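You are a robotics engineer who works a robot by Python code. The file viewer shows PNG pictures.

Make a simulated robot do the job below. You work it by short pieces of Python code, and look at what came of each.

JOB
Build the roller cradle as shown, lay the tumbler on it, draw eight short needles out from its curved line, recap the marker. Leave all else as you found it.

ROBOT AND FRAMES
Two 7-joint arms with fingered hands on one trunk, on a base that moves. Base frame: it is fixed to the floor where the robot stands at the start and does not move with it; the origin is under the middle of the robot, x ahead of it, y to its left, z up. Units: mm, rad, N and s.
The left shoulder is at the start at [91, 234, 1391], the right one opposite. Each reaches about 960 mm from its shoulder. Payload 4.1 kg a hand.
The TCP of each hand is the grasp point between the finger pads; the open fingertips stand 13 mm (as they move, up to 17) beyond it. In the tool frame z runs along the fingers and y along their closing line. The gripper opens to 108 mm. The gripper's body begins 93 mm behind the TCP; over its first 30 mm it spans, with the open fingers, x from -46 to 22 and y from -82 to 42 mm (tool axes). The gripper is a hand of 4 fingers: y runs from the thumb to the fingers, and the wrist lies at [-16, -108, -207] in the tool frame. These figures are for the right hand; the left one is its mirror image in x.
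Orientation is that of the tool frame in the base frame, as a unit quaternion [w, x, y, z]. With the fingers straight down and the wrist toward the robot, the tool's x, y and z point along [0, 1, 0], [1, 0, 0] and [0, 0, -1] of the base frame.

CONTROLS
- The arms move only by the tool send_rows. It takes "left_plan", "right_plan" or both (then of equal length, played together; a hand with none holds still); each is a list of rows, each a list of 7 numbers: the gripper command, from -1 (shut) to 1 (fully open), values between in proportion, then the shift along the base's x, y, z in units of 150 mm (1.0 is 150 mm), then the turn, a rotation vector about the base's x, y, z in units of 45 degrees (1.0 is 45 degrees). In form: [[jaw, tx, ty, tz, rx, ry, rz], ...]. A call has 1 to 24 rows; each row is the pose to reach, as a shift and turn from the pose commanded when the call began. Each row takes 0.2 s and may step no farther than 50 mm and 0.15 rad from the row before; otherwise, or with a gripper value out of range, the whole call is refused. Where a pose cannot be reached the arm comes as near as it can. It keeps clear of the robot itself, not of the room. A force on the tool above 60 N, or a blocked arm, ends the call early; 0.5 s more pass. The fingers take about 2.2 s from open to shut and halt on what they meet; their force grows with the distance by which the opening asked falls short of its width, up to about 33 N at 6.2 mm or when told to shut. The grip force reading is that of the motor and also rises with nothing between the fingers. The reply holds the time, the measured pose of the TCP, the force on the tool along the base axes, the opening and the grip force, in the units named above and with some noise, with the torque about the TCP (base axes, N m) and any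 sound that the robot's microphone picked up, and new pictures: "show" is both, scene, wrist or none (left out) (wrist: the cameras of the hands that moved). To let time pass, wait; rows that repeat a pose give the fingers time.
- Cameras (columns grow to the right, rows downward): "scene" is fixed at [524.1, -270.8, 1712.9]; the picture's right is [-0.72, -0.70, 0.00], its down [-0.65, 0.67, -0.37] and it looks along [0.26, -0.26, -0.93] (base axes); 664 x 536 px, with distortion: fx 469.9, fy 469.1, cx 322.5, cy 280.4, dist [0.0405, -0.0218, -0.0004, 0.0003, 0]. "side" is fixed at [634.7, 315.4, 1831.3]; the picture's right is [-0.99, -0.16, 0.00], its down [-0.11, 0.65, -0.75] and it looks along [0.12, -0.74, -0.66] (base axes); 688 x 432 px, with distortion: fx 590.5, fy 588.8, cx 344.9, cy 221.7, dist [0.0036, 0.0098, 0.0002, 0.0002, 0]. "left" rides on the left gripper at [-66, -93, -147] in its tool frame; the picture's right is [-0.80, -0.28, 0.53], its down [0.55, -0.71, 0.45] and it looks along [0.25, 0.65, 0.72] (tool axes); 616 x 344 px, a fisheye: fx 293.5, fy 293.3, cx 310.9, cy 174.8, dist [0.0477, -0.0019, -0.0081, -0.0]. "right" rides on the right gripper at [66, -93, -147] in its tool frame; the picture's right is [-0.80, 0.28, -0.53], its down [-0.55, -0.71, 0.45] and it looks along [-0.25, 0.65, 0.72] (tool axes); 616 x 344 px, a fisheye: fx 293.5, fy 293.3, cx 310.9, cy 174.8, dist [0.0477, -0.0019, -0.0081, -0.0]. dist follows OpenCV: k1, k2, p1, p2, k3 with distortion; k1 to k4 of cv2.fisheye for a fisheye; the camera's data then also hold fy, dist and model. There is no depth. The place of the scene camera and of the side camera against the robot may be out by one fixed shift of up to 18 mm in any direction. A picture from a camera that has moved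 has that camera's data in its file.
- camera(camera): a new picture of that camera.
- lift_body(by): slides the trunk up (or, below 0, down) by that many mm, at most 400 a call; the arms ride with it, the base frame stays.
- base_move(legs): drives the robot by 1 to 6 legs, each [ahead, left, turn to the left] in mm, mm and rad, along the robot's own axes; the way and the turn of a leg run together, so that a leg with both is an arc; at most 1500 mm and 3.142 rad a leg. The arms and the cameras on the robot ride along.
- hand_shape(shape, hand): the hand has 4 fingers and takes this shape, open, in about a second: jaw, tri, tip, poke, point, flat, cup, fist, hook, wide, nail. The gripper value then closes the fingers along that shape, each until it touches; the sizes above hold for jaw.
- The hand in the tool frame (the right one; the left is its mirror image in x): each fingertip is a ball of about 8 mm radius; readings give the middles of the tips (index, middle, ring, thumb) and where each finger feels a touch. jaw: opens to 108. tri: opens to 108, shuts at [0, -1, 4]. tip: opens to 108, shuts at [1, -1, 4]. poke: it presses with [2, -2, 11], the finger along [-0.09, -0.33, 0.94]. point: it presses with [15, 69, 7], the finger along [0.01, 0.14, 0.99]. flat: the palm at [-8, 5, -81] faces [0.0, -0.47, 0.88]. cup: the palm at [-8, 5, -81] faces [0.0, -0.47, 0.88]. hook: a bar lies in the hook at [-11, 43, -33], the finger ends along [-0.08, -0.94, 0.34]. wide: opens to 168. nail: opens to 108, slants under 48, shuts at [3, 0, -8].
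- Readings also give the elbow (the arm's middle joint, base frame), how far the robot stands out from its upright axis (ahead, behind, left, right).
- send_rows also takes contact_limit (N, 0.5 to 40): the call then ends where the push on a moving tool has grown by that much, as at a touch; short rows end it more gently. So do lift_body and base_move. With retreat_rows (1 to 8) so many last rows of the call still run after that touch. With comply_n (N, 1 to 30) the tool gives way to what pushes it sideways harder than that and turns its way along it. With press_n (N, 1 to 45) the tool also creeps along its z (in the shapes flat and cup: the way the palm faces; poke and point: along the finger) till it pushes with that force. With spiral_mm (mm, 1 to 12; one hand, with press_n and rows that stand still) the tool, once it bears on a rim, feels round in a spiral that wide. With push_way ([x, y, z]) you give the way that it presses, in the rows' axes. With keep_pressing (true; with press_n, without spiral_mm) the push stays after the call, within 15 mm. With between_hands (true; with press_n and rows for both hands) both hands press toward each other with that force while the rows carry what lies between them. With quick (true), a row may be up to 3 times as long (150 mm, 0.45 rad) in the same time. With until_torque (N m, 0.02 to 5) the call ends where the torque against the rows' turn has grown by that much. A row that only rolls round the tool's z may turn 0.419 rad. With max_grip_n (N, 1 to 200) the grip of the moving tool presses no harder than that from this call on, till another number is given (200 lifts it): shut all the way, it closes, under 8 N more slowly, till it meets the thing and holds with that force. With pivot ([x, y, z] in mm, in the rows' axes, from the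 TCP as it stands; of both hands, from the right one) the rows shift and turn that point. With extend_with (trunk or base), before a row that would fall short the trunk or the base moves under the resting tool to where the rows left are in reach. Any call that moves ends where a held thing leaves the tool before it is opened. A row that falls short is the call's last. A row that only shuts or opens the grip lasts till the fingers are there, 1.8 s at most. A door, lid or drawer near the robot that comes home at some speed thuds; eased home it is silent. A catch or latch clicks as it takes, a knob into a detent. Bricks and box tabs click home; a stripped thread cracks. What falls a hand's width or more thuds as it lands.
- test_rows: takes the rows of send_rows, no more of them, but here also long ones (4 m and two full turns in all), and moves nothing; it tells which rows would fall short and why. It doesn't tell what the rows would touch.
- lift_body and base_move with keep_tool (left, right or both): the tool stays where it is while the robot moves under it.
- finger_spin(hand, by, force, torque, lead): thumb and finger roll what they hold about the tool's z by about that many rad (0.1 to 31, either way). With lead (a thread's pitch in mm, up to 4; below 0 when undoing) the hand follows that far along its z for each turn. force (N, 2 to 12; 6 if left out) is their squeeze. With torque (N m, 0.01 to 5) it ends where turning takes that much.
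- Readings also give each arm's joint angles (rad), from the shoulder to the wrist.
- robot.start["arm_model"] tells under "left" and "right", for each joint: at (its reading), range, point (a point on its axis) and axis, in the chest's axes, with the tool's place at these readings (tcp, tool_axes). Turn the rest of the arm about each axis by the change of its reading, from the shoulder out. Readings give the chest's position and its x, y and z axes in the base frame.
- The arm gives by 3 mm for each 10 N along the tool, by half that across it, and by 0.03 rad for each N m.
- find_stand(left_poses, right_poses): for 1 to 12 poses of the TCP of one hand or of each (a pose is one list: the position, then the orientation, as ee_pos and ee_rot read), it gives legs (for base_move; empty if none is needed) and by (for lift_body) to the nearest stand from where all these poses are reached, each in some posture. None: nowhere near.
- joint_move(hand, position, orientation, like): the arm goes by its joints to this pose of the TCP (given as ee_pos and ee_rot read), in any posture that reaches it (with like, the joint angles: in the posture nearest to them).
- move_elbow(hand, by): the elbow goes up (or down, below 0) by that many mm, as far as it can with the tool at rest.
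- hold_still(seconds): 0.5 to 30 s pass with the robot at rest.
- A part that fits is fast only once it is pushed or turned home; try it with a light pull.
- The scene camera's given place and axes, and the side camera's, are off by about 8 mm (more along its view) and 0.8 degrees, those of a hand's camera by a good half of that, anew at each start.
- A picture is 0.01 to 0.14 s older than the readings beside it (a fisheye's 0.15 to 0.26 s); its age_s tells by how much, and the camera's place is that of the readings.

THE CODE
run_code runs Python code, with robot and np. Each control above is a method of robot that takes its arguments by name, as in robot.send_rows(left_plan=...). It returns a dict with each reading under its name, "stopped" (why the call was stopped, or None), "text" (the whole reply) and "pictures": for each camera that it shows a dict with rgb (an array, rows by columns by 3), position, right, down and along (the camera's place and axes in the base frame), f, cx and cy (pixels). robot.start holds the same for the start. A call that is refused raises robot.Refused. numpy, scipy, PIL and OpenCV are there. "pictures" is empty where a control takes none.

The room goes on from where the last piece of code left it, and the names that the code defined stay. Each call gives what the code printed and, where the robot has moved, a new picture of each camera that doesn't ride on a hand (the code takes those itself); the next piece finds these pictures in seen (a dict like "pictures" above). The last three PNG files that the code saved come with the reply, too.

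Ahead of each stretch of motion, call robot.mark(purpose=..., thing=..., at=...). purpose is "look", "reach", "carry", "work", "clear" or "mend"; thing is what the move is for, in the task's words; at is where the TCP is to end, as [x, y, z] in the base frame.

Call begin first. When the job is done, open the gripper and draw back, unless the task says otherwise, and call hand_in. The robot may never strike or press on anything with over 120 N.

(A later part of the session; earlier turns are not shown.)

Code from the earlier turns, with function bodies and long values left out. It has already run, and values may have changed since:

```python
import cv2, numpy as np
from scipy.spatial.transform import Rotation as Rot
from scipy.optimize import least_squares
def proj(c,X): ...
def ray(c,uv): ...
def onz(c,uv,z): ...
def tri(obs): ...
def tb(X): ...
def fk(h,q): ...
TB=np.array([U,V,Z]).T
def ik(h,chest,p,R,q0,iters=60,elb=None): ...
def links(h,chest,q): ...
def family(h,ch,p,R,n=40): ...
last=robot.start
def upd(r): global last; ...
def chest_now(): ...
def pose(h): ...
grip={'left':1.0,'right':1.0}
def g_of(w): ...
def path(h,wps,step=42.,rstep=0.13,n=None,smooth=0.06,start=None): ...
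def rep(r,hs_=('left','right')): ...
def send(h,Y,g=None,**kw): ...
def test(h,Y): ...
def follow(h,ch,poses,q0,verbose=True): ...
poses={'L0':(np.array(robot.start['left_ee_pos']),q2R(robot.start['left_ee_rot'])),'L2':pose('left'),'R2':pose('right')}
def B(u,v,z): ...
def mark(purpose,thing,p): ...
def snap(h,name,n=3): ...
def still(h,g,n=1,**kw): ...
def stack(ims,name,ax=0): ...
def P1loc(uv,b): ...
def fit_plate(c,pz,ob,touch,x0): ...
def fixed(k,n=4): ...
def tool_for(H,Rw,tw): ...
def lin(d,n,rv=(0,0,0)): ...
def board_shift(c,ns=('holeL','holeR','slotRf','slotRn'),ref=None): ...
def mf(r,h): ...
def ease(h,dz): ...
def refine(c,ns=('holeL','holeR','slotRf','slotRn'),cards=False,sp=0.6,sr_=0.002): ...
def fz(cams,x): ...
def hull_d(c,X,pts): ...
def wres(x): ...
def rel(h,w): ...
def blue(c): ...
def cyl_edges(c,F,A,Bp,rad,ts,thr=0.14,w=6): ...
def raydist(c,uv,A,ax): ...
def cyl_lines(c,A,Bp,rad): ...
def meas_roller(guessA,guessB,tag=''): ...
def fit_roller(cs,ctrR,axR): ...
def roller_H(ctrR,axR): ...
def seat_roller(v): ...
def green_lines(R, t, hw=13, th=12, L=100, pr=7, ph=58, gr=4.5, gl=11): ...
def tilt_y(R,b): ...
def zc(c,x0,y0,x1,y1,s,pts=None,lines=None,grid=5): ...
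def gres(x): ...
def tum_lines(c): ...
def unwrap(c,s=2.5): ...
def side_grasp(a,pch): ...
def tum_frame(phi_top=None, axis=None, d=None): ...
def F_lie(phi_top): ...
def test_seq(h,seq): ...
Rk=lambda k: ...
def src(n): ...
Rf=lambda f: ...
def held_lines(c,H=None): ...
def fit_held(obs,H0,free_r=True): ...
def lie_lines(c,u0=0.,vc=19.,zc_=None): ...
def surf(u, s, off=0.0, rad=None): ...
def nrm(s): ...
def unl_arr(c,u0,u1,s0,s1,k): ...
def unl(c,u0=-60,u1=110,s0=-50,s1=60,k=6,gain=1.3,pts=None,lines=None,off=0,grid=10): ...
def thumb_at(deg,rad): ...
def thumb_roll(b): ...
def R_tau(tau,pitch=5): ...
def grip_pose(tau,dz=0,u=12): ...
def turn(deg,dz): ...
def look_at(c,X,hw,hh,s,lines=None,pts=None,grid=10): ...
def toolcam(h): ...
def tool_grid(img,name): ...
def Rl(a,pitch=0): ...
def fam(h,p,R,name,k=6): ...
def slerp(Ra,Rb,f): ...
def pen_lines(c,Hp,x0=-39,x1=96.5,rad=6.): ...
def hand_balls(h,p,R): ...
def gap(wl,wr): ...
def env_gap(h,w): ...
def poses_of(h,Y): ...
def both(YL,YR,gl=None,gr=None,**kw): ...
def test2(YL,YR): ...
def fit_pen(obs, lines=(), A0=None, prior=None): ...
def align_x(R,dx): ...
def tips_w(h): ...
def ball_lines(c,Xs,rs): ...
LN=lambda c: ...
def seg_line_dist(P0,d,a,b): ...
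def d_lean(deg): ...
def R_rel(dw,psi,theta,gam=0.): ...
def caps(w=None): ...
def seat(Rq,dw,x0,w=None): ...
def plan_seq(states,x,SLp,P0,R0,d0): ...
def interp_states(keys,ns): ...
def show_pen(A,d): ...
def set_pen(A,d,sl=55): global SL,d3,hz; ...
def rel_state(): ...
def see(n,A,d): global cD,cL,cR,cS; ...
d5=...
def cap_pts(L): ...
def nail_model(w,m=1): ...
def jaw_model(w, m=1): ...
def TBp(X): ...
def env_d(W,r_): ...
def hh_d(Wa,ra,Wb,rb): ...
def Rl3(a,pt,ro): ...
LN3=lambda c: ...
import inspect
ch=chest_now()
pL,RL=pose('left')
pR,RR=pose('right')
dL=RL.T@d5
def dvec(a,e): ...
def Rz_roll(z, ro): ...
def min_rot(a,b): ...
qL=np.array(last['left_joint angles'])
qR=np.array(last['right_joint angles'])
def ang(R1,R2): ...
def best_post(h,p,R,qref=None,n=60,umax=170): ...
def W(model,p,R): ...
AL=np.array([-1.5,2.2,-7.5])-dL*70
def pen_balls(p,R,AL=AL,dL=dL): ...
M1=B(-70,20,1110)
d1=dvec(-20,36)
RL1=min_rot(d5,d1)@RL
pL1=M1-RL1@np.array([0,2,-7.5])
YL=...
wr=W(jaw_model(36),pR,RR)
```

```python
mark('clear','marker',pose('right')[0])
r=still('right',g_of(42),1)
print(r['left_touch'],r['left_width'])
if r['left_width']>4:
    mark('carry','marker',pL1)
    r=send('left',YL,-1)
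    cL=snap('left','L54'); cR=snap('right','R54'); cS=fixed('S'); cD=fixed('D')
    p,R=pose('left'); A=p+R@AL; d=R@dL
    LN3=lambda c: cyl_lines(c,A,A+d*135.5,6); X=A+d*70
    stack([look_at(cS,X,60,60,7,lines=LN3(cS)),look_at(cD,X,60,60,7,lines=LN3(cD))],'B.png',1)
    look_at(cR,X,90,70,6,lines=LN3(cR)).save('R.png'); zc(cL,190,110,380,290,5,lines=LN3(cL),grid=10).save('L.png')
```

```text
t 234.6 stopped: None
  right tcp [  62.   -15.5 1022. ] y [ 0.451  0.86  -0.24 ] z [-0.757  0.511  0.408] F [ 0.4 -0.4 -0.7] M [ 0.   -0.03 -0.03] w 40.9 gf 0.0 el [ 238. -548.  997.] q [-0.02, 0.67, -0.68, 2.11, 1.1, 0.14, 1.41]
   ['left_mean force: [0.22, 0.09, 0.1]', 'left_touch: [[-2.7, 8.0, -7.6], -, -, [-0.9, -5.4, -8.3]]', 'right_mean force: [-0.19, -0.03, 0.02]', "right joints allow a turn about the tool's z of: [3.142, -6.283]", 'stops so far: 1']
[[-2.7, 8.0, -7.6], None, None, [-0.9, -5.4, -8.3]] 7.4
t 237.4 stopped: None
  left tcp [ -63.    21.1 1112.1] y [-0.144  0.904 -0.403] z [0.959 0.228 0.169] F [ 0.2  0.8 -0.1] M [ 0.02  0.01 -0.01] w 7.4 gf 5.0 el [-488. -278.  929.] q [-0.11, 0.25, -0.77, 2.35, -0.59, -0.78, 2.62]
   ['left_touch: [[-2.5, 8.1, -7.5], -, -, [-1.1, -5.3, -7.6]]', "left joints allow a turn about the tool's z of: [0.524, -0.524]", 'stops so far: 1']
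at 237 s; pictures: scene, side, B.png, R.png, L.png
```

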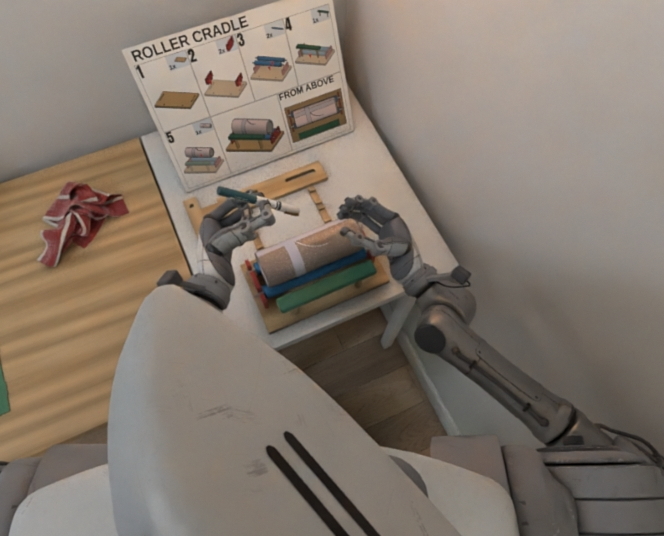

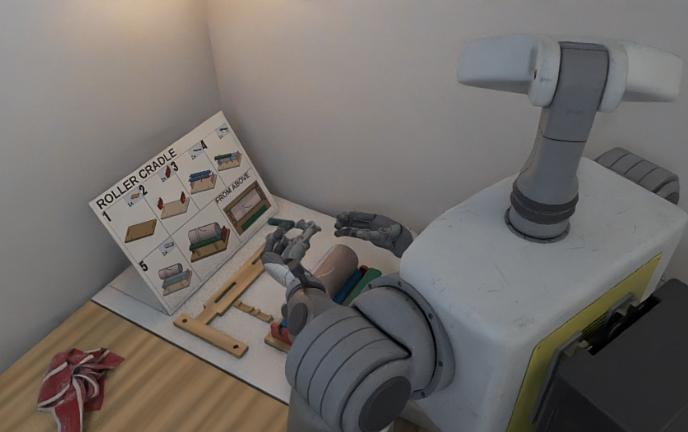

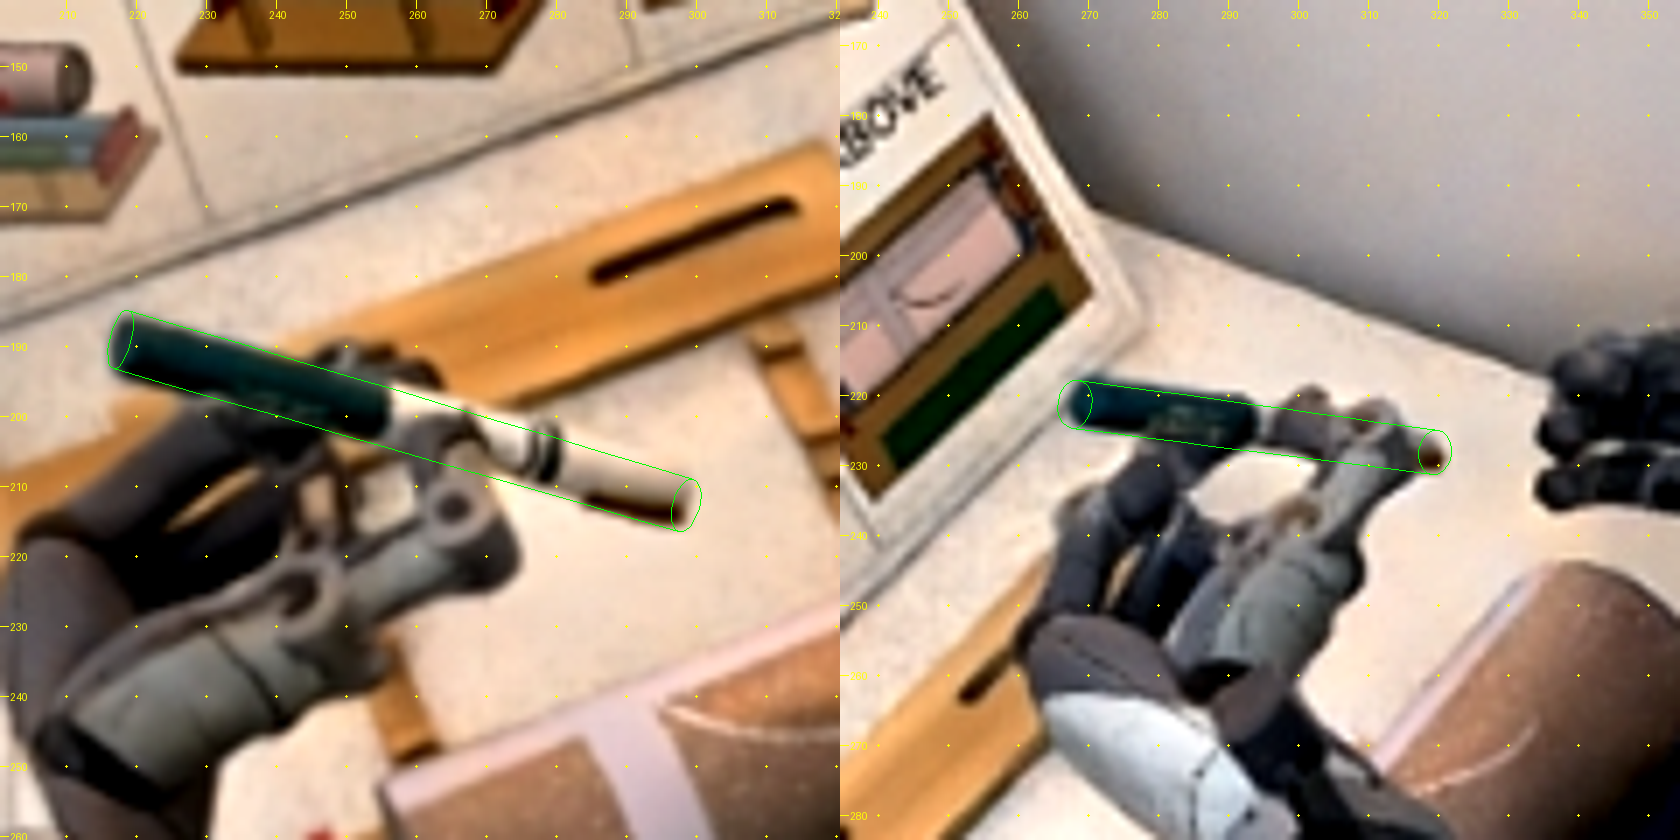

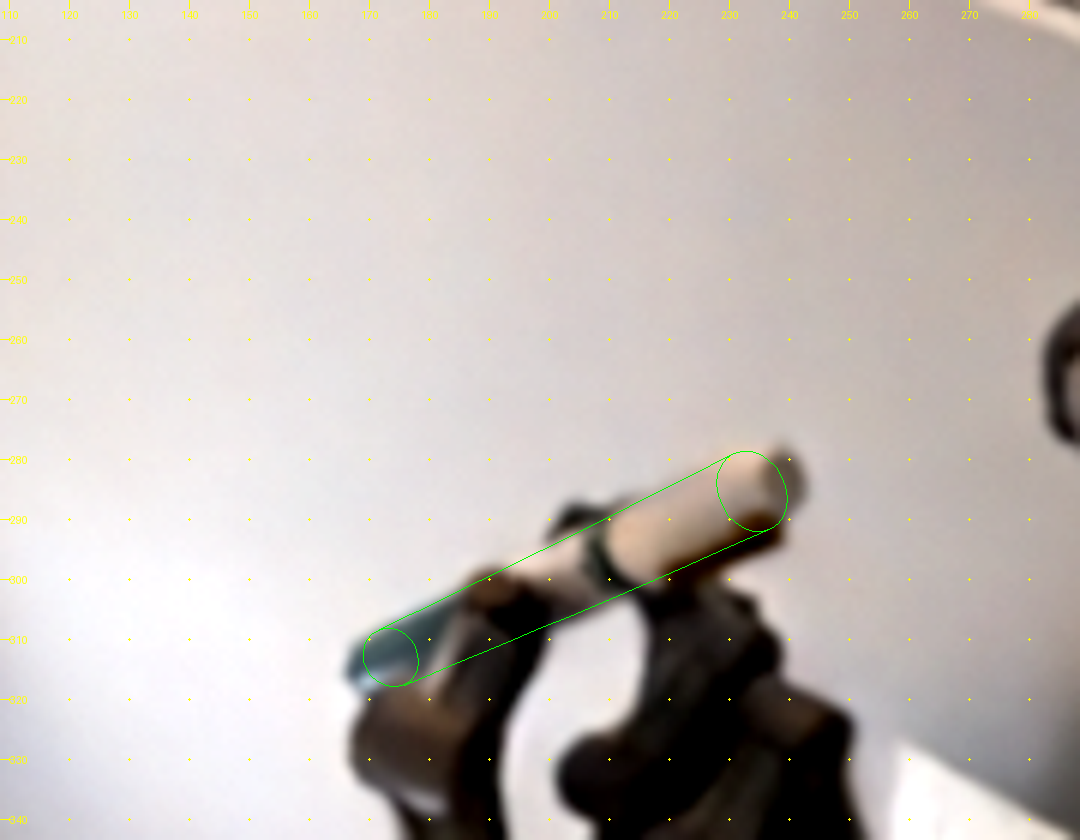

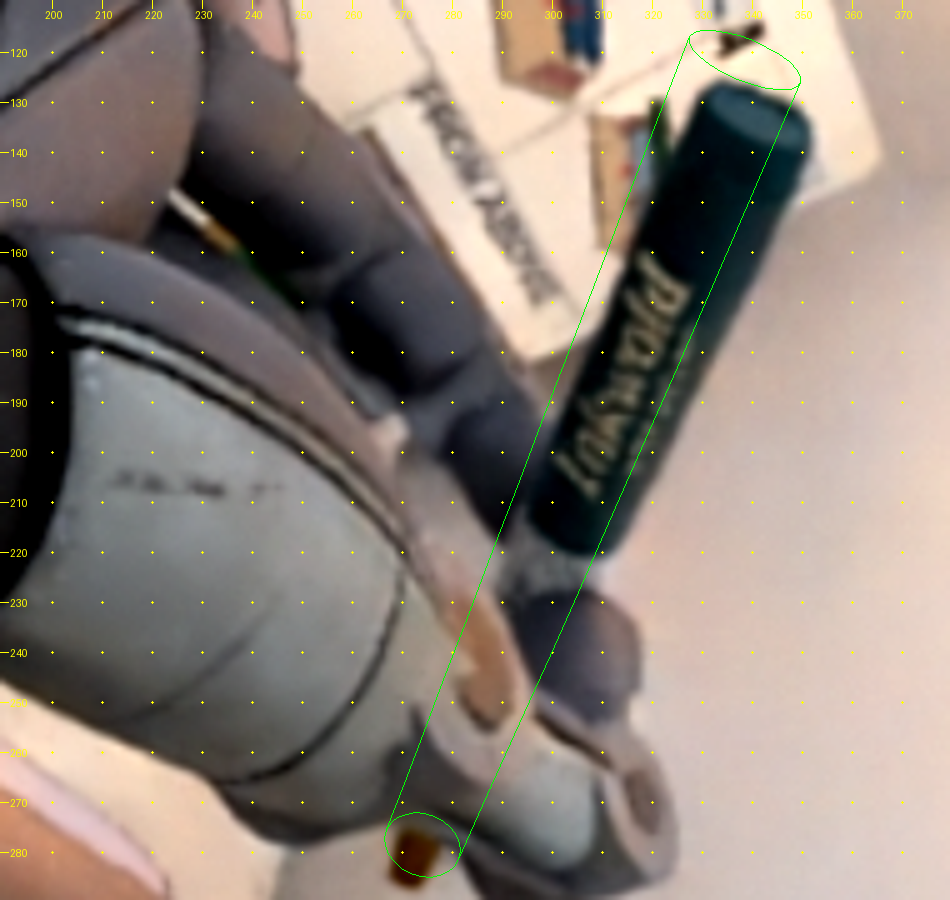

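```python
def fit_pen2(obs,A0,d0,lines=(),extra=None):
    e1=np.cross(d0,[0.3,0.2,1.]); e1/=np.linalg.norm(e1); e2=np.cross(d0,e1)
    def geo(x): d=d0+x[3]*e1+x[4]*e2; return A0+x[:3],d/np.linalg.norm(d)
    def res(x):
        A,d=geo(x); o=[(proj(c,[A+d*s])[0]-uv)/sg for c,uv,s,sg in obs]
        for c,uv,sg in lines:
            e=ray(c,uv); n=np.cross(e,d); o.append([(c['position']-A)@n/np.linalg.norm(n)/sg])
        if extra is not None: o.append(extra(A,d))
        return np.concatenate(o)
    s=least_squares(res,np.zeros(5)); print('fit',s.x.round(3),'res',s.fun.round(1)); return geo(s.x)
p,R=pose('left'); T0=p+R@np.array([-1.8,1.4,-7.6])
A6,d6=fit_pen2([(cS,(217.8,189.3),0,0.7),(cS,(298.5,212.3),135.5,0.7),(cD,(268.5,221.2),0,1),(cD,(319.5,228),135.5,1),(cR,(236.5,284.5),135.5,2),(cR,(171,315),0,2),(cL,(341.8,132.5),0,2.5)],A,d,
   lines=[(cL,(304,212),1.5)],extra=lambda A,d:np.cross(T0-A,d)/1.0)
show_pen(A6,d6); print('pinch s',(T0-A6)@d6)
# clip
Xc=tri([cS,cR,cL],[(296,214.2),(236.5,292.5),(272,281)]) if True else None
print(Xc)
```

```text
fit [-3.146  0.141  1.678 -0.031  0.021] res [ 1.5  0.7 -0.1  0.1  1.2 -0.5 -0.4  0.3 -0.6 -0.1  0.2 -0.4  0.  -2.6 -0.3 -0.2  0.1  0. ]
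0 [-123.1   38.3 1154.1] 50 [ -85.4   26.  1123.7] 98.5 [ -48.7   14.1 1094.3] 135.5 [ -20.8    5.  1071.8] 
R: 0 [ 30.5 -69.5 220.9] 68 [ 18.5 -50.8 156.6] 98.5 [ 13.1 -42.4 127.8] 110 [ 11.  -39.3 116.9] 135.5 [  6.5 -32.3  92.8] 
L: 0 [-58.7   7.3 -46.6] 20 [-42.3   5.6 -35.3] 30 [-34.1   4.7 -29.7] 40 [-25.9   3.8 -24. ] 50 [-17.7   3.  -18.4] 60 [ -9.5   2.1 -12.7] 68 [-2.9  1.4 -8.2] 98.5 [22.1 -1.2  9.1] 
d [ 0.755 -0.246 -0.607] lean 52.6 dL [ 0.82 -0.09  0.57] gL [ 0.51  0.57 -0.64] dR [-0.18  0.27 -0.95] gR [-0.97  0.09  0.21]
pinch s 69.25594865367808
Traceback (most recent call last):
  File "code167", line 16, in <module>
    Xc=tri([cS,cR,cL],[(296,214.2),(236.5,292.5),(272,281)]) if True else None
       ~~~^^^^^^^^^^^^^^^^^^^^^^^^^^^^^^^^^^^^^^^^^^^^^^^^^^
TypeError: tri() takes 1 positional argument but 2 were given
at 237 s; pictures: none, as the robot has not moved
```

```python
o=tri([(cS,(296,214.2)),(cR,(236.5,292.5)),(cL,(272,281))]); Xc=o[0] if isinstance(o,tuple) else o
v_=Xc-A6; sc=v_@d6; cdir=v_-d6*sc; print('clip s',sc,'r',np.linalg.norm(cdir),'dir',(TB.T@cdir/np.linalg.norm(cdir)).round(2))
cdir/=np.linalg.norm(cdir)
for ro in (15,25,35,45,55):
    R1=Rz_roll(-d6,ro); c_=R1.T@cdir; print(ro,'clip in tool',c_.round(2),'angle from thumb',np.degrees(np.arctan2(c_[0],-c_[1])).round())
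```

```text
clip s 132.7791577333627 r 5.179365495622584 dir [-0.48 -0.83 -0.26]
15 clip in tool [-0.56 -0.83  0.  ] angle from thumb -34.0
25 clip in tool [-0.7  -0.71  0.  ] angle from thumb -44.0
35 clip in tool [-0.81 -0.58  0.  ] angle from thumb -54.0
45 clip in tool [-0.9  -0.43  0.  ] angle from thumb -64.0
55 clip in tool [-0.96 -0.27  0.  ] angle from thumb -74.0
at 237 s; pictures: none, as the robot has not moved
```

```python
ch=chest_now(); qR=np.array(last['right_joint angles'])
RC=Rz_roll(-d6,42); pPre=A6+d6*(135.5+28)
qT,e=ik('right',ch,pPre,RC,[0.0,0.3,-0.3,2.05,1.7,-0.72,1.3],iters=200,elb=0.28); print(qT.round(2),e)
def jsim(h,q0,q1,model,others=(),n=8):
    cp,cR_=ch
    for t in np.linspace(0,1,n+1):
        q=q0+(q1-q0)*t; x,Rc,_,_=fk(h,q); p=cR_@x+cp; R=cR_@Rc; w=W(model,p,R); L=links(h,ch,q)
        print(round(t,2),tb(p).round(),'env',np.round(env_d(*w)),'oth',[round(hh_d(*w,*o)) for o in others],'el',L['el'].round(),'fore',L['fore'].round())
pl,Rl_=pose('left'); wl=W(nail_model(9),pl,Rl_); pb=(A6+np.linspace(4,131.5,30)[:,None]*d6,np.full(30,6.5))
jsim('right',qR,qT,jaw_model(41),[wl,pb])
w=W(jaw_model(108),pPre,RC); print(np.round(env_d(*w)),hh_d(*w,*wl),hh_d(*w,*pb))
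follow('right',ch,[('grasp',A6+d6*121,RC)],qT)
```

```text
[-0.01  0.29 -0.24  2.05  1.74 -0.82  1.3 ] 0.0010983654754149516
0.0 [  58.  -17. 1024.] env [ 43.  51. 123.  94.] oth [131, 76] el [ 236. -547.  997.] fore [ 111. -240.  989.]
0.12 [  55.   -4. 1018.] env [ 30.  43. 120.  94.] oth [129, 71] el [ 223. -540.  987.] fore [ 114. -228.  996.]
0.25 [  50.    6. 1014.] env [ 21.  38. 118.  93.] oth [125, 66] el [ 211. -533.  979.] fore [ 117. -216. 1003.]
0.38 [  43.   12. 1012.] env [ 15.  37. 118.  93.] oth [120, 61] el [ 198. -526.  971.] fore [ 122. -206. 1010.]
0.5 [  35.   15. 1015.] env [ 14.  39. 119.  92.] oth [113, 53] el [ 185. -519.  963.] fore [ 127. -197. 1017.]
0.62 [  26.   16. 1020.] env [ 16.  41. 120.  92.] oth [103, 44] el [ 172. -512.  957.] fore [ 133. -190. 1023.]
0.75 [  17.   13. 1029.] env [ 21.  46. 121.  91.] oth [93, 34] el [ 158. -505.  951.] fore [ 140. -184. 1029.]
0.88 [   8.    7. 1040.] env [ 29.  51. 122.  90.] oth [82, 26] el [ 144. -498.  945.] fore [ 146. -179. 1033.]
1.0 [   0.   -2. 1055.] env [ 41.  58. 124.  89.] oth [70, 26] el [ 130. -491.  941.] fore [ 154. -175. 1037.]
[ 41.  58. 124.  89.] 73.09464244973366 53.44705983459035
  grasp 0.1 0.1 [ 0.02  0.26 -0.31  2.12  1.59 -0.76  1.44] el [ 122. -478.  938.] fore [ 115. -170. 1059.] wr [ 131. -141. 1003.]
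at 237 s; pictures: none, as the robot has not moved
```

```python
def quat(R): q=Rot.from_matrix(R).as_quat(); return [float(q[3]),float(q[0]),float(q[1]),float(q[2])]
pPre2=pPre+TB@np.array([2,-4,20.])
qT,e=ik('right',ch,pPre2,RC,qT,iters=200,elb=0.28); print(qT.round(2),e)
mark('reach','marker cap',pPre2)
r=upd(robot.joint_move(hand='right',position=pPre2.tolist(),orientation=quat(RC),like=qT.tolist())); rep(r)
r=upd(robot.hand_shape(shape='tri',hand='right')); grip['right']=1.0; rep(r,('right',)); print(r['right_fingertips'])
cR=snap('right','R55'); cS=fixed('S'); cL=snap('left','L55')
A,d=A6,d6; LN3=lambda c: cyl_lines(c,A,A+d*135.5,6); X=A+d*90
look_at(cS,X,60,50,8,lines=LN3(cS)).save('B.png'); look_at(cR,X,90,70,6,lines=LN3(cR)).save('R.png')
```

```text
[-0.01  0.29 -0.22  2.11  1.7  -0.83  1.38] 0.0011238883260342488
t 239.2 stopped: stopped (right hand): the arm was blocked (forearm on something outside); the commanded pose is now the measured one
  left tcp [ -61.3   18.3 1112.9] y [-0.143  0.904 -0.403] z [0.959 0.227 0.17 ] F [ 0.  -0.1  0. ] M [ 0.03 -0.02  0.01] w 7.4 gf 4.6 el [-490. -275.  934.] q [-0.11, 0.25, -0.77, 2.35, -0.59, -0.78, 2.62]
  right tcp [  45.6   -4.7 1014.9] y [ 0.402  0.855 -0.328] z [-0.747  0.514  0.422] F [-0.9 -0.4  0.9] M [-0.01 -0.   -0.03] w 40.7 gf 0.2 el [ 218. -541.  980.] q [-0.02, 0.6, -0.63, 2.12, 1.28, 0.01, 1.3]
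   ['left_touch: [[-2.2, 8.8, -7.1], -, -, [-1.4, -5.0, -7.9]]', 'the right forearm leant on something, up to 43 N', 'hardest press of base, trunk or arm so far: 32 N', 'stops so far: 2', 'stopped (right hand): the arm was blocked (forearm on something outside); the commanded pose is now the measured one']
t 240.1 stopped: None
  right tcp [  46.8   -5.7 1015.2] y [ 0.403  0.854 -0.329] z [-0.746  0.515  0.422] F [ 0.6 -0.4  0. ] M [-0.03 -0.   -0.01] w 101.6 gf 0.0 el [ 218. -541.  980.] q [-0.02, 0.6, -0.63, 2.12, 1.28, 0.01, 1.3]
   ['left_touch: [[-2.2, 7.3, -7.0], -, -, [-0.9, -4.7, -7.4]]', 'hardest press of base, trunk or arm so far: 32 N', 'stops so far: 2']
[[8.6, 60.2, 3.8], [-10.7, 60.5, 3.9], [-27.0, -7.9, -56.7], [-7.1, -60.8, 2.0]]
at 240 s; hardest press of base, trunk or arm so far: 32 N; pictures: scene, side, B.png, R.png
```

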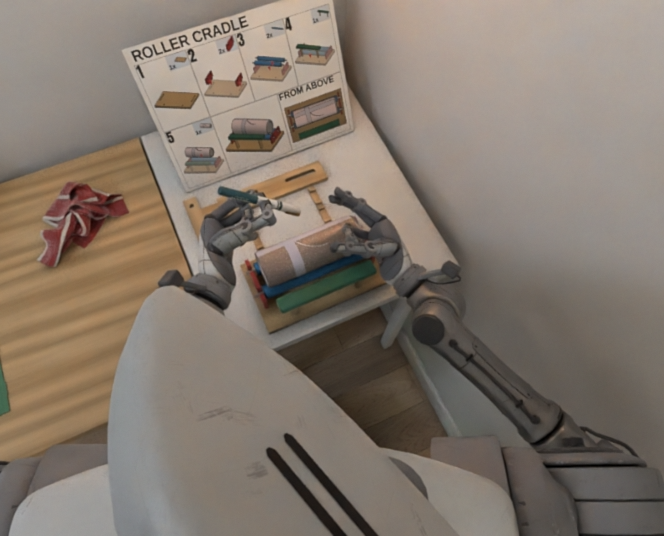

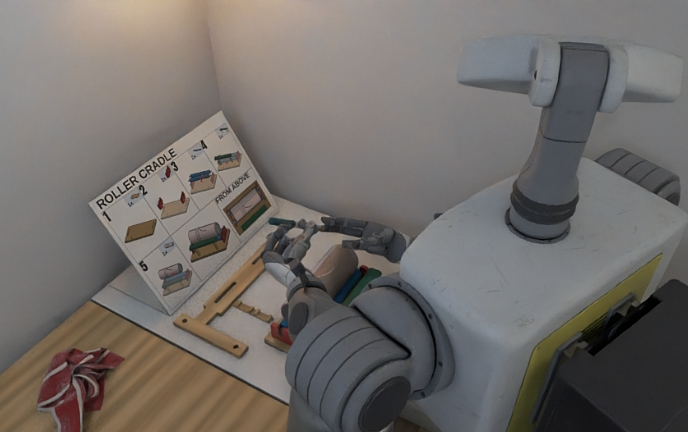

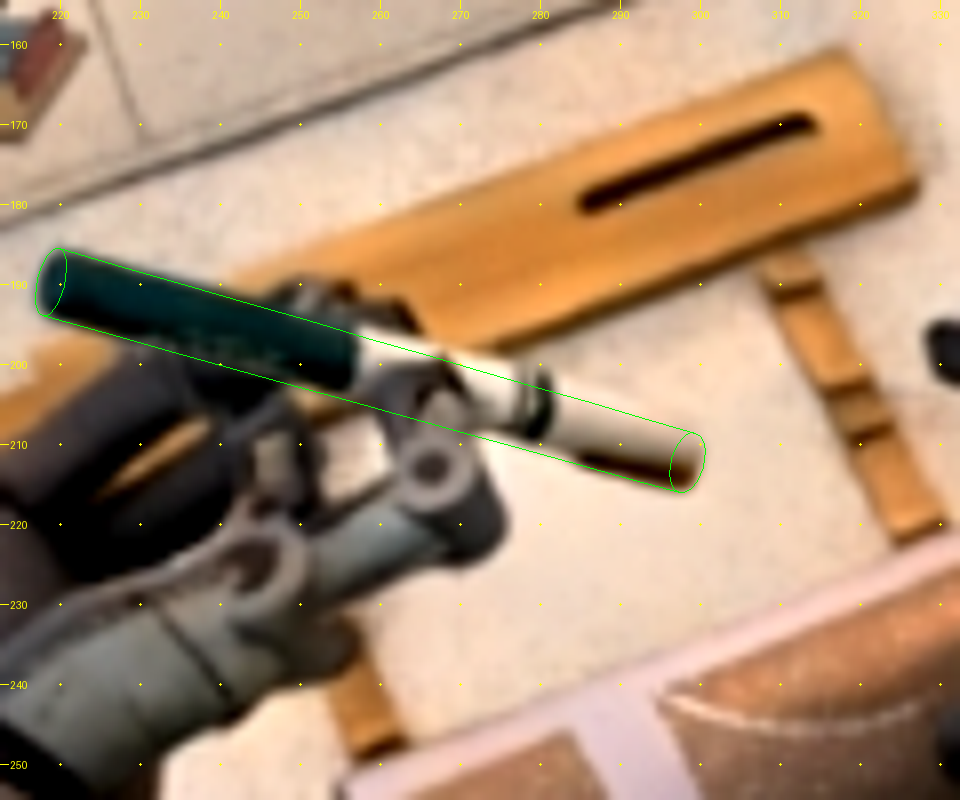

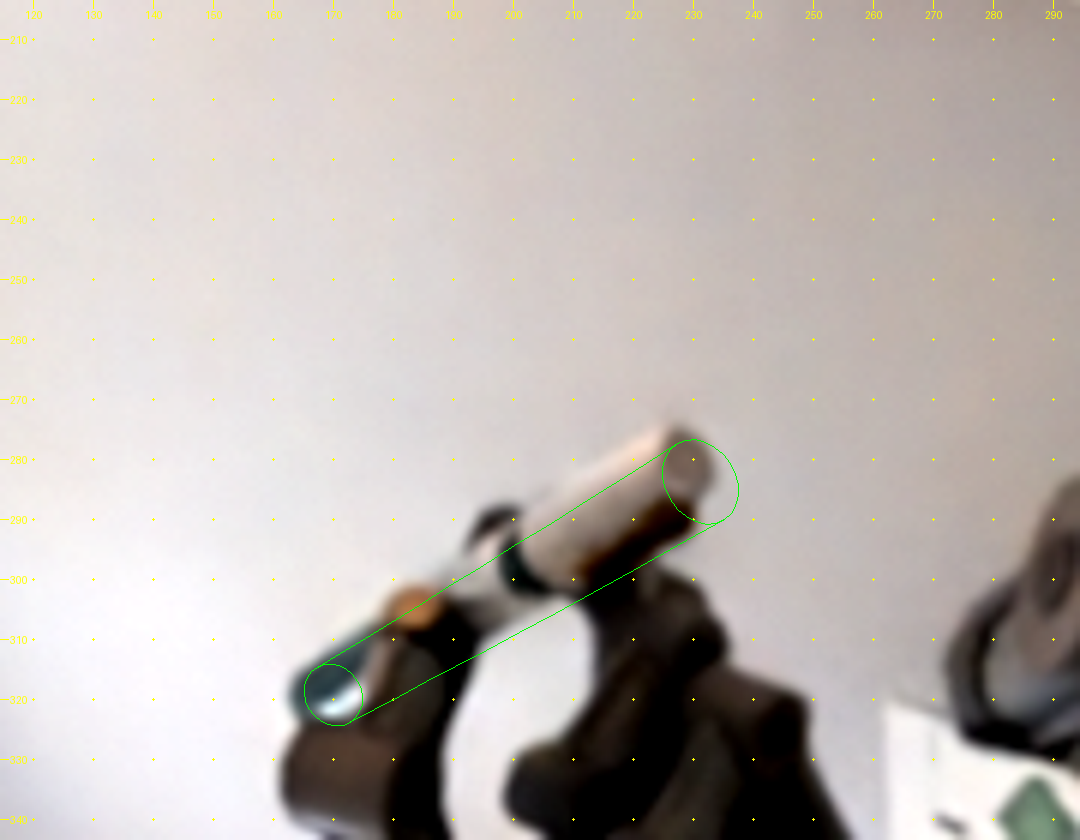

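```python
print(last['text'])
ch=chest_now(); q=np.array(last['right_joint angles']); L=links('right',ch,q); print(L)
st=robot.start['pictures']; print(st.keys())
from PIL import Image
cS=fixed('S'); cD=fixed('D')
zc(cS,380,230,664,536,4,grid=20).save('A.png')
Image.fromarray(st['scene']['rgb']).resize((1328,1072),Image.LANCZOS).save('B.png')
Image.fromarray(st['side']['rgb']).resize((1376,864),Image.LANCZOS).save('C.png')
for k,v in L.items(): print(k,proj(cS,[B(*v)]).round(),proj(cD,[B(*v)]).round())
```

```text
t: 240.1
left_ee_pos: [848.1, -471.3, 1114.6]
left_ee_rot: [-0.373, -0.385, -0.517, 0.668]
left_force: [-0.7, 0.1, 0.0]
left_moment: [0.0, -0.02, 0.02]
left_width: 7.4
left_gripper_force: 5.1
left_shape: nail
left_fingertips: [[-1.9, 14.8, -7.1], [9.1, -3.0, -61.0], [26.7, -5.3, -69.0], [-2.4, -12.3, -8.4]]
left_touch: [[-2.2, 7.3, -7.0], -, -, [-0.9, -4.7, -7.4]]
left_joint angles: [-0.108, 0.25, -0.77, 2.349, -0.592, -0.78, 2.616]
left_elbow: [724.9, 31.6, 931.9]
right_ee_pos: [786.6, -564.1, 1015.2]
right_ee_rot: [-0.395, 0.534, 0.062, 0.745]
right_force: [-0.6, -0.4, 0.0]
right_moment: [0.01, 0.03, -0.01]
right_width: 101.6
right_gripper_force: 0.0
right_shape: tri
right_fingertips: [[8.6, 60.2, 3.8], [-10.7, 60.5, 3.9], [-27.0, -7.9, -56.7], [-7.1, -60.8, 2.0]]
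right_joint angles: [-0.023, 0.599, -0.627, 2.117, 1.276, 0.012, 1.304]
right_elbow: [225.3, -533.9, 980.2]
trunk travel left (down, up): [-816.0, 124.0]
robot x, y, heading: [472.2, -157.6, -0.774]
stands out: [583.0, 289.0, 392.0, 522.0]
chest position: [471.3, -158.4, 1309.5]
chest axes: [[0.7157, -0.6984, -0.0018], [0.6984, 0.7157, 0.0006], [0.0009, -0.0017, 1.0]]
hardest press of base, trunk or arm so far: 32 N
stops so far: 2
{'sh': array([  22.90445742, -479.42726065, 1310.16336034]), 'el': array([ 214.2584502 , -543.43503773,  983.25350013]), 'fore': array([ 105.38260712, -230.54673863,  998.73638139]), 'wr': array([ 144.85742308, -208.20874224,  951.99404517])}
dict_keys(['scene', 'right', 'left', 'side'])
sh [[590. 542.]] [[630. 199.]]
el [[608. 493.]] [[630. 287.]]
fore [[432. 325.]] [[455. 258.]]
wr [[440. 312.]] [[450. 259.]]
at 240 s; hardest press of base, trunk or arm so far: 32 N; pictures: A.png, B.png, C.png
```

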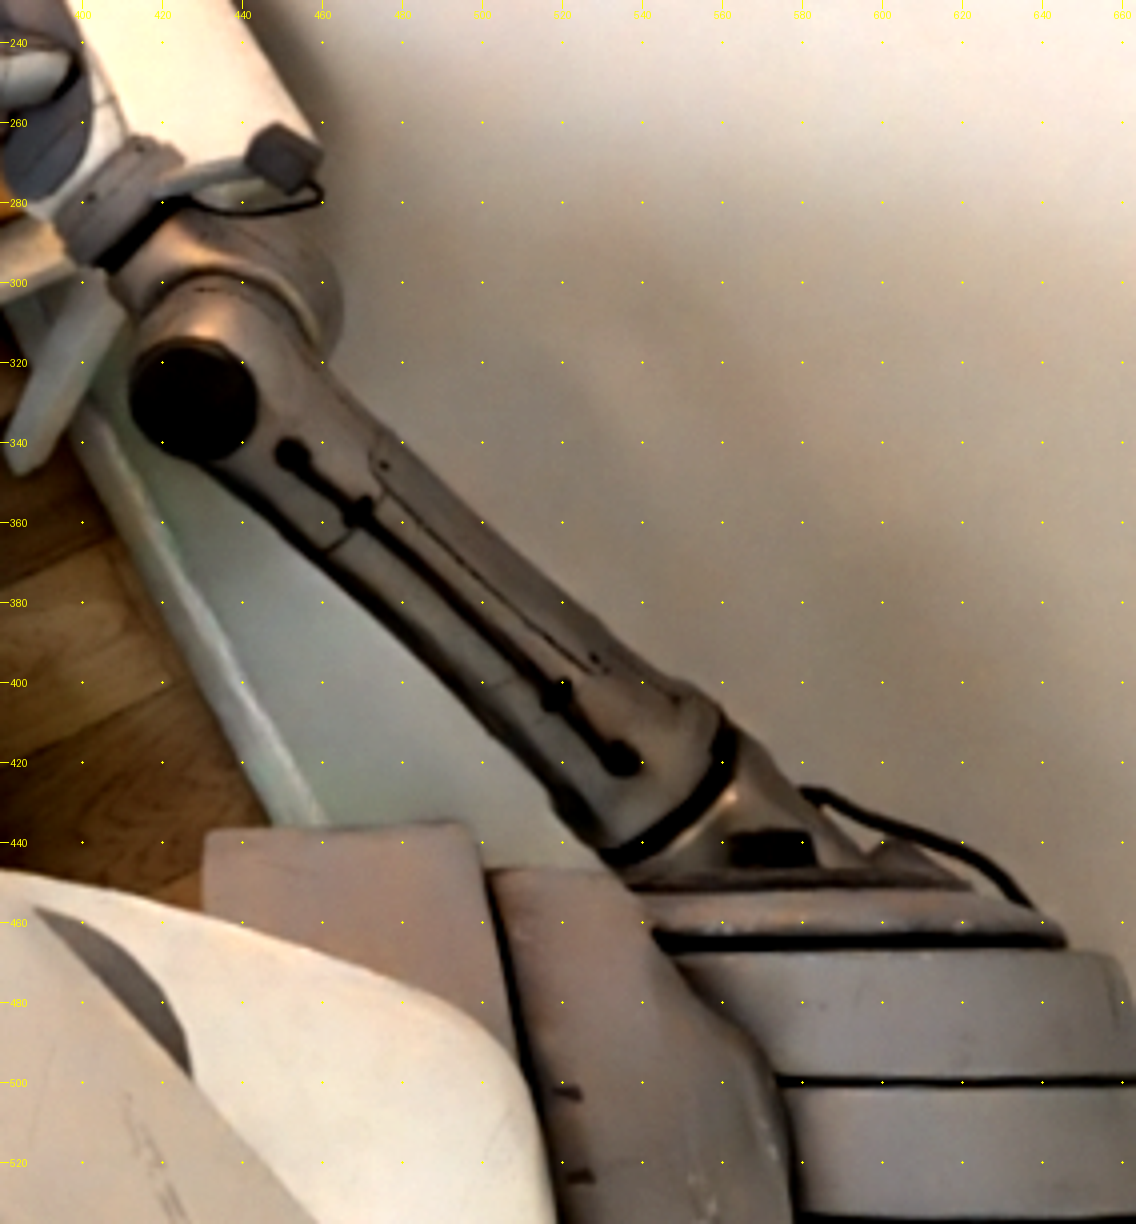

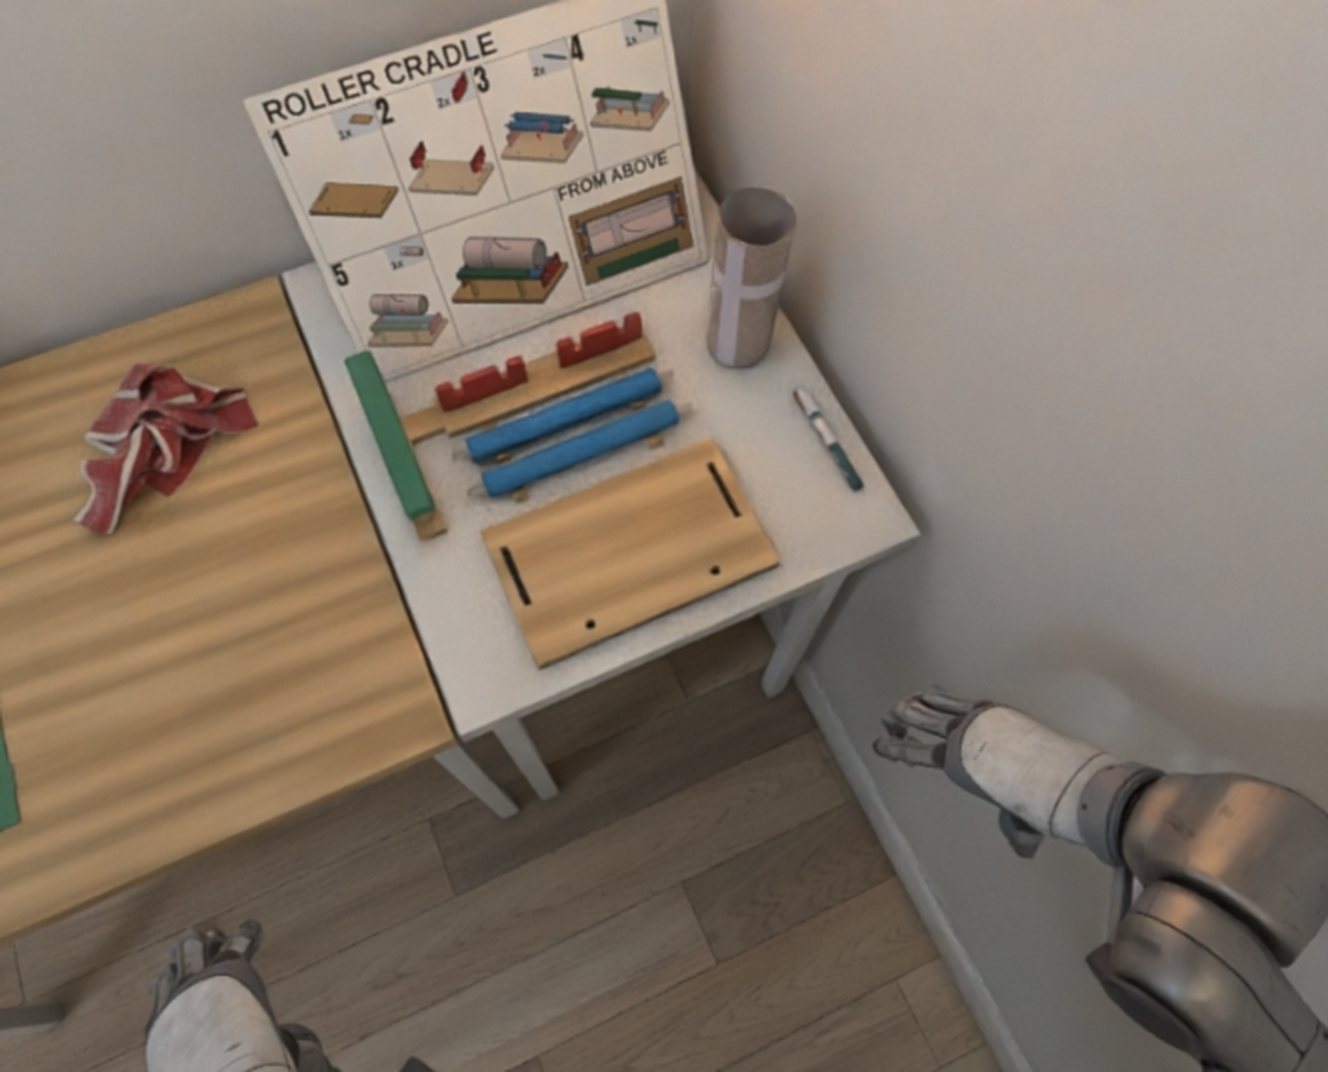

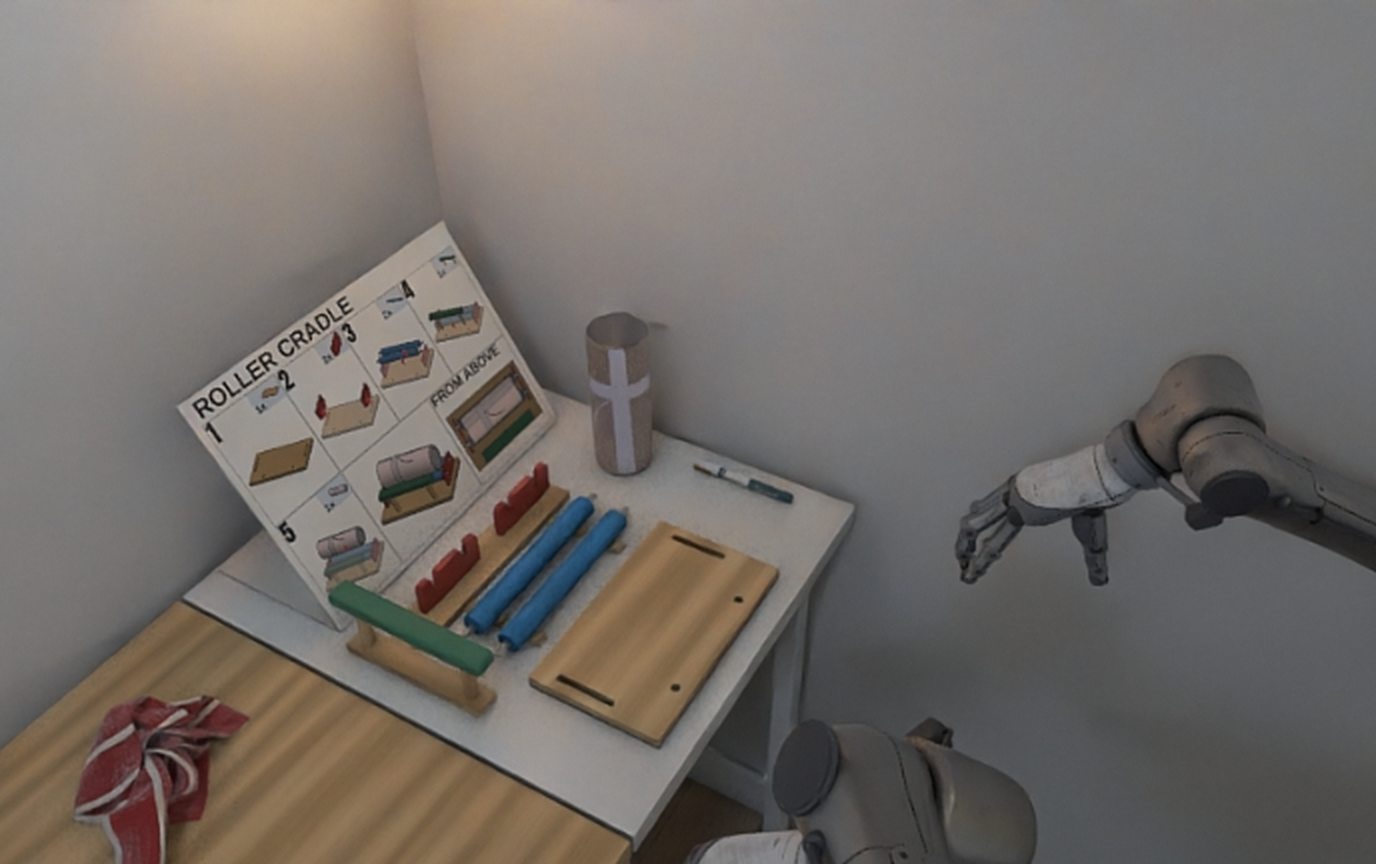

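```python
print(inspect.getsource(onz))
c0=dict(cS); 
for uv in [(396.5,340),(450,437),(500,531)]:
    print(uv,tb(onz(cS,uv,0)).round())
c0['rgb']=st['scene']['rgb']
ln=[np.array([B(u,v,z) for v in np.linspace(-700,0,20)]) for u,z in ((295,0),(308,80),(328,80))]
zc(c0,360,300,560,536,4,lines=ln,grid=20).save('A.png')
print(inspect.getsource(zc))
```

```text
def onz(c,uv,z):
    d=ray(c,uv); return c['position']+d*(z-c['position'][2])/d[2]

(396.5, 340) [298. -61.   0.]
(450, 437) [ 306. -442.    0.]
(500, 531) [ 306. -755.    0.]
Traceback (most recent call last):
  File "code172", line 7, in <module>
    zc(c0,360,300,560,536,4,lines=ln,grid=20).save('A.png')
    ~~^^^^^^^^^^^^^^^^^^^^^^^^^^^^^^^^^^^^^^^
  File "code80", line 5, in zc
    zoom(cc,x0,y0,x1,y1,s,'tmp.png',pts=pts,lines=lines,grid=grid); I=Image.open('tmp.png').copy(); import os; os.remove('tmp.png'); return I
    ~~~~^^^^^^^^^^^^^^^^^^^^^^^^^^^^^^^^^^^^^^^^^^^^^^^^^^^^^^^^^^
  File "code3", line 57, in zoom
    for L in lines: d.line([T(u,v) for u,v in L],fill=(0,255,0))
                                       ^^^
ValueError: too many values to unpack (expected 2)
at 240 s; hardest press of base, trunk or arm so far: 32 N; pictures: none, as the robot has not moved
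```

```python
p0_,R0_=poses['L54']; AL=R0_.T@(A6-p0_); dL=R0_.T@d6; cdL=R0_.T@cdir
pl,Rl_=pose('left'); A7=pl+Rl_@AL; d7=Rl_@dL; print(tb(A7),TB.T@d7, tb(pl))
ch=chest_now(); qR=np.array(last['right_joint angles'])
RC=Rz_roll(-d7,42); pPre2=A7+d7*(135.5+26)+TB@np.array([2,-4,18.])
qT,e=ik('right',ch,pPre2,RC,qT,iters=200,elb=0.28); print(qT.round(2),e)
wl=W(nail_model(9),pl,Rl_); pb=(A7+np.linspace(4,131.5,30)[:,None]*d7,np.full(30,6.5))
jsim('right',qR,qT,jaw_model(104),[wl,pb])
```

```text
[-121.95869555   36.07946971 1156.51570927] [ 0.75584704 -0.24713313 -0.60631713] [ -61.80355906   18.79746656 1114.6       ]
[-0.01  0.29 -0.22  2.11  1.69 -0.83  1.39] 0.009473758679103285
0.0 [  42.   -9. 1017.] env [ 27.  39. 119. 107.] oth [113, 67] el [ 214. -543.  983.] fore [ 105. -231.  999.]
0.12 [  37.   -1. 1020.] env [ 26.  41. 121. 106.] oth [106, 58] el [ 204. -537.  976.] fore [ 109. -221. 1007.]
0.25 [  32.    4. 1024.] env [ 27.  45. 124. 104.] oth [99, 51] el [ 194. -531.  970.] fore [ 114. -213. 1016.]
0.38 [  27.    7. 1030.] env [ 28.  49. 127. 102.] oth [92, 45] el [ 183. -525.  964.] fore [ 119. -205. 1024.]
0.5 [  21.    9. 1037.] env [ 32.  54. 131.  99.] oth [86, 41] el [ 173. -519.  959.] fore [ 125. -199. 1031.]
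0.62 [  16.    8. 1045.] env [ 37.  60. 135.  97.] oth [80, 41] el [ 162. -513.  954.] fore [ 131. -194. 1039.]
0.75 [  11.    5. 1055.] env [ 44.  67. 139.  94.] oth [76, 44] el [ 151. -506.  949.] fore [ 138. -189. 1045.]
0.88 [   6.   -1. 1065.] env [ 53.  73. 143.  90.] oth [74, 51] el [ 140. -500.  945.] fore [ 144. -186. 1051.]
1.0 [   2.   -8. 1077.] env [ 63.  80. 147.  87.] oth [62, 35] el [ 128. -494.  941.] fore [ 151. -184. 1057.]
at 240 s; hardest press of base, trunk or arm so far: 32 N; pictures: none, as the robot has not moved
```

```python
mark('reach','marker cap',pPre2)
r=upd(robot.joint_move(hand='right',position=pPre2.tolist(),orientation=quat(RC),like=qT.tolist())); rep(r)
print(r['stands out'],r['left_fingertips'])
cR=snap('right','R56'); cS=fixed('S'); cL=snap('left','L56')
pl,Rl_=pose('left'); A=pl+Rl_@AL; d=Rl_@dL; LN3=lambda c: cyl_lines(c,A,A+d*135.5,6); X=A+d*90
look_at(cS,X,60,50,8,lines=LN3(cS)).save('B.png'); look_at(cR,X,90,70,6,lines=LN3(cR)).save('R.png')
```

```text
t 241.8 stopped: stopped (right hand): the arm was blocked; the commanded pose is now the measured one
  left tcp [ -65.2   17.3 1113.7] y [-0.141  0.905 -0.402] z [0.958 0.227 0.175] F [-0.6  0.1 -0.3] M [-0.01  0.03  0.03] w 6.2 gf 4.8 el [-490. -271.  932.] q [-0.1, 0.25, -0.77, 2.35, -0.59, -0.78, 2.62]
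  right tcp [   8.5   -1.2 1047. ] y [ 0.016  0.849 -0.528] z [-0.763  0.352  0.542] F [ 0.4 -0.   0.5] M [-0.05 -0.02  0.02] w 102.3 gf 0.1 el [ 242. -508.  993.] q [0.09, 0.63, -0.55, 2.12, 1.82, -0.3, 1.25]
   ['left_touch: [[-3.2, 7.1, -7.6], -, -, [-0.6, -6.2, -8.7]]', 'the right forearm leant on something, up to 40 N', 'hardest press of base, trunk or arm so far: 39 N', 'stops so far: 3', 'stopped (right hand): the arm was blocked; the commanded pose is now the measured one']
[566.0, 289.0, 395.0, 528.0] [[-1.9, 14.8, -7.1], [9.1, -3.0, -61.0], [26.7, -5.3, -69.0], [-1.7, -11.6, -8.2]]
at 242 s; hardest press of base, trunk or arm so far: 39 N; pictures: scene, side, B.png, R.png
```

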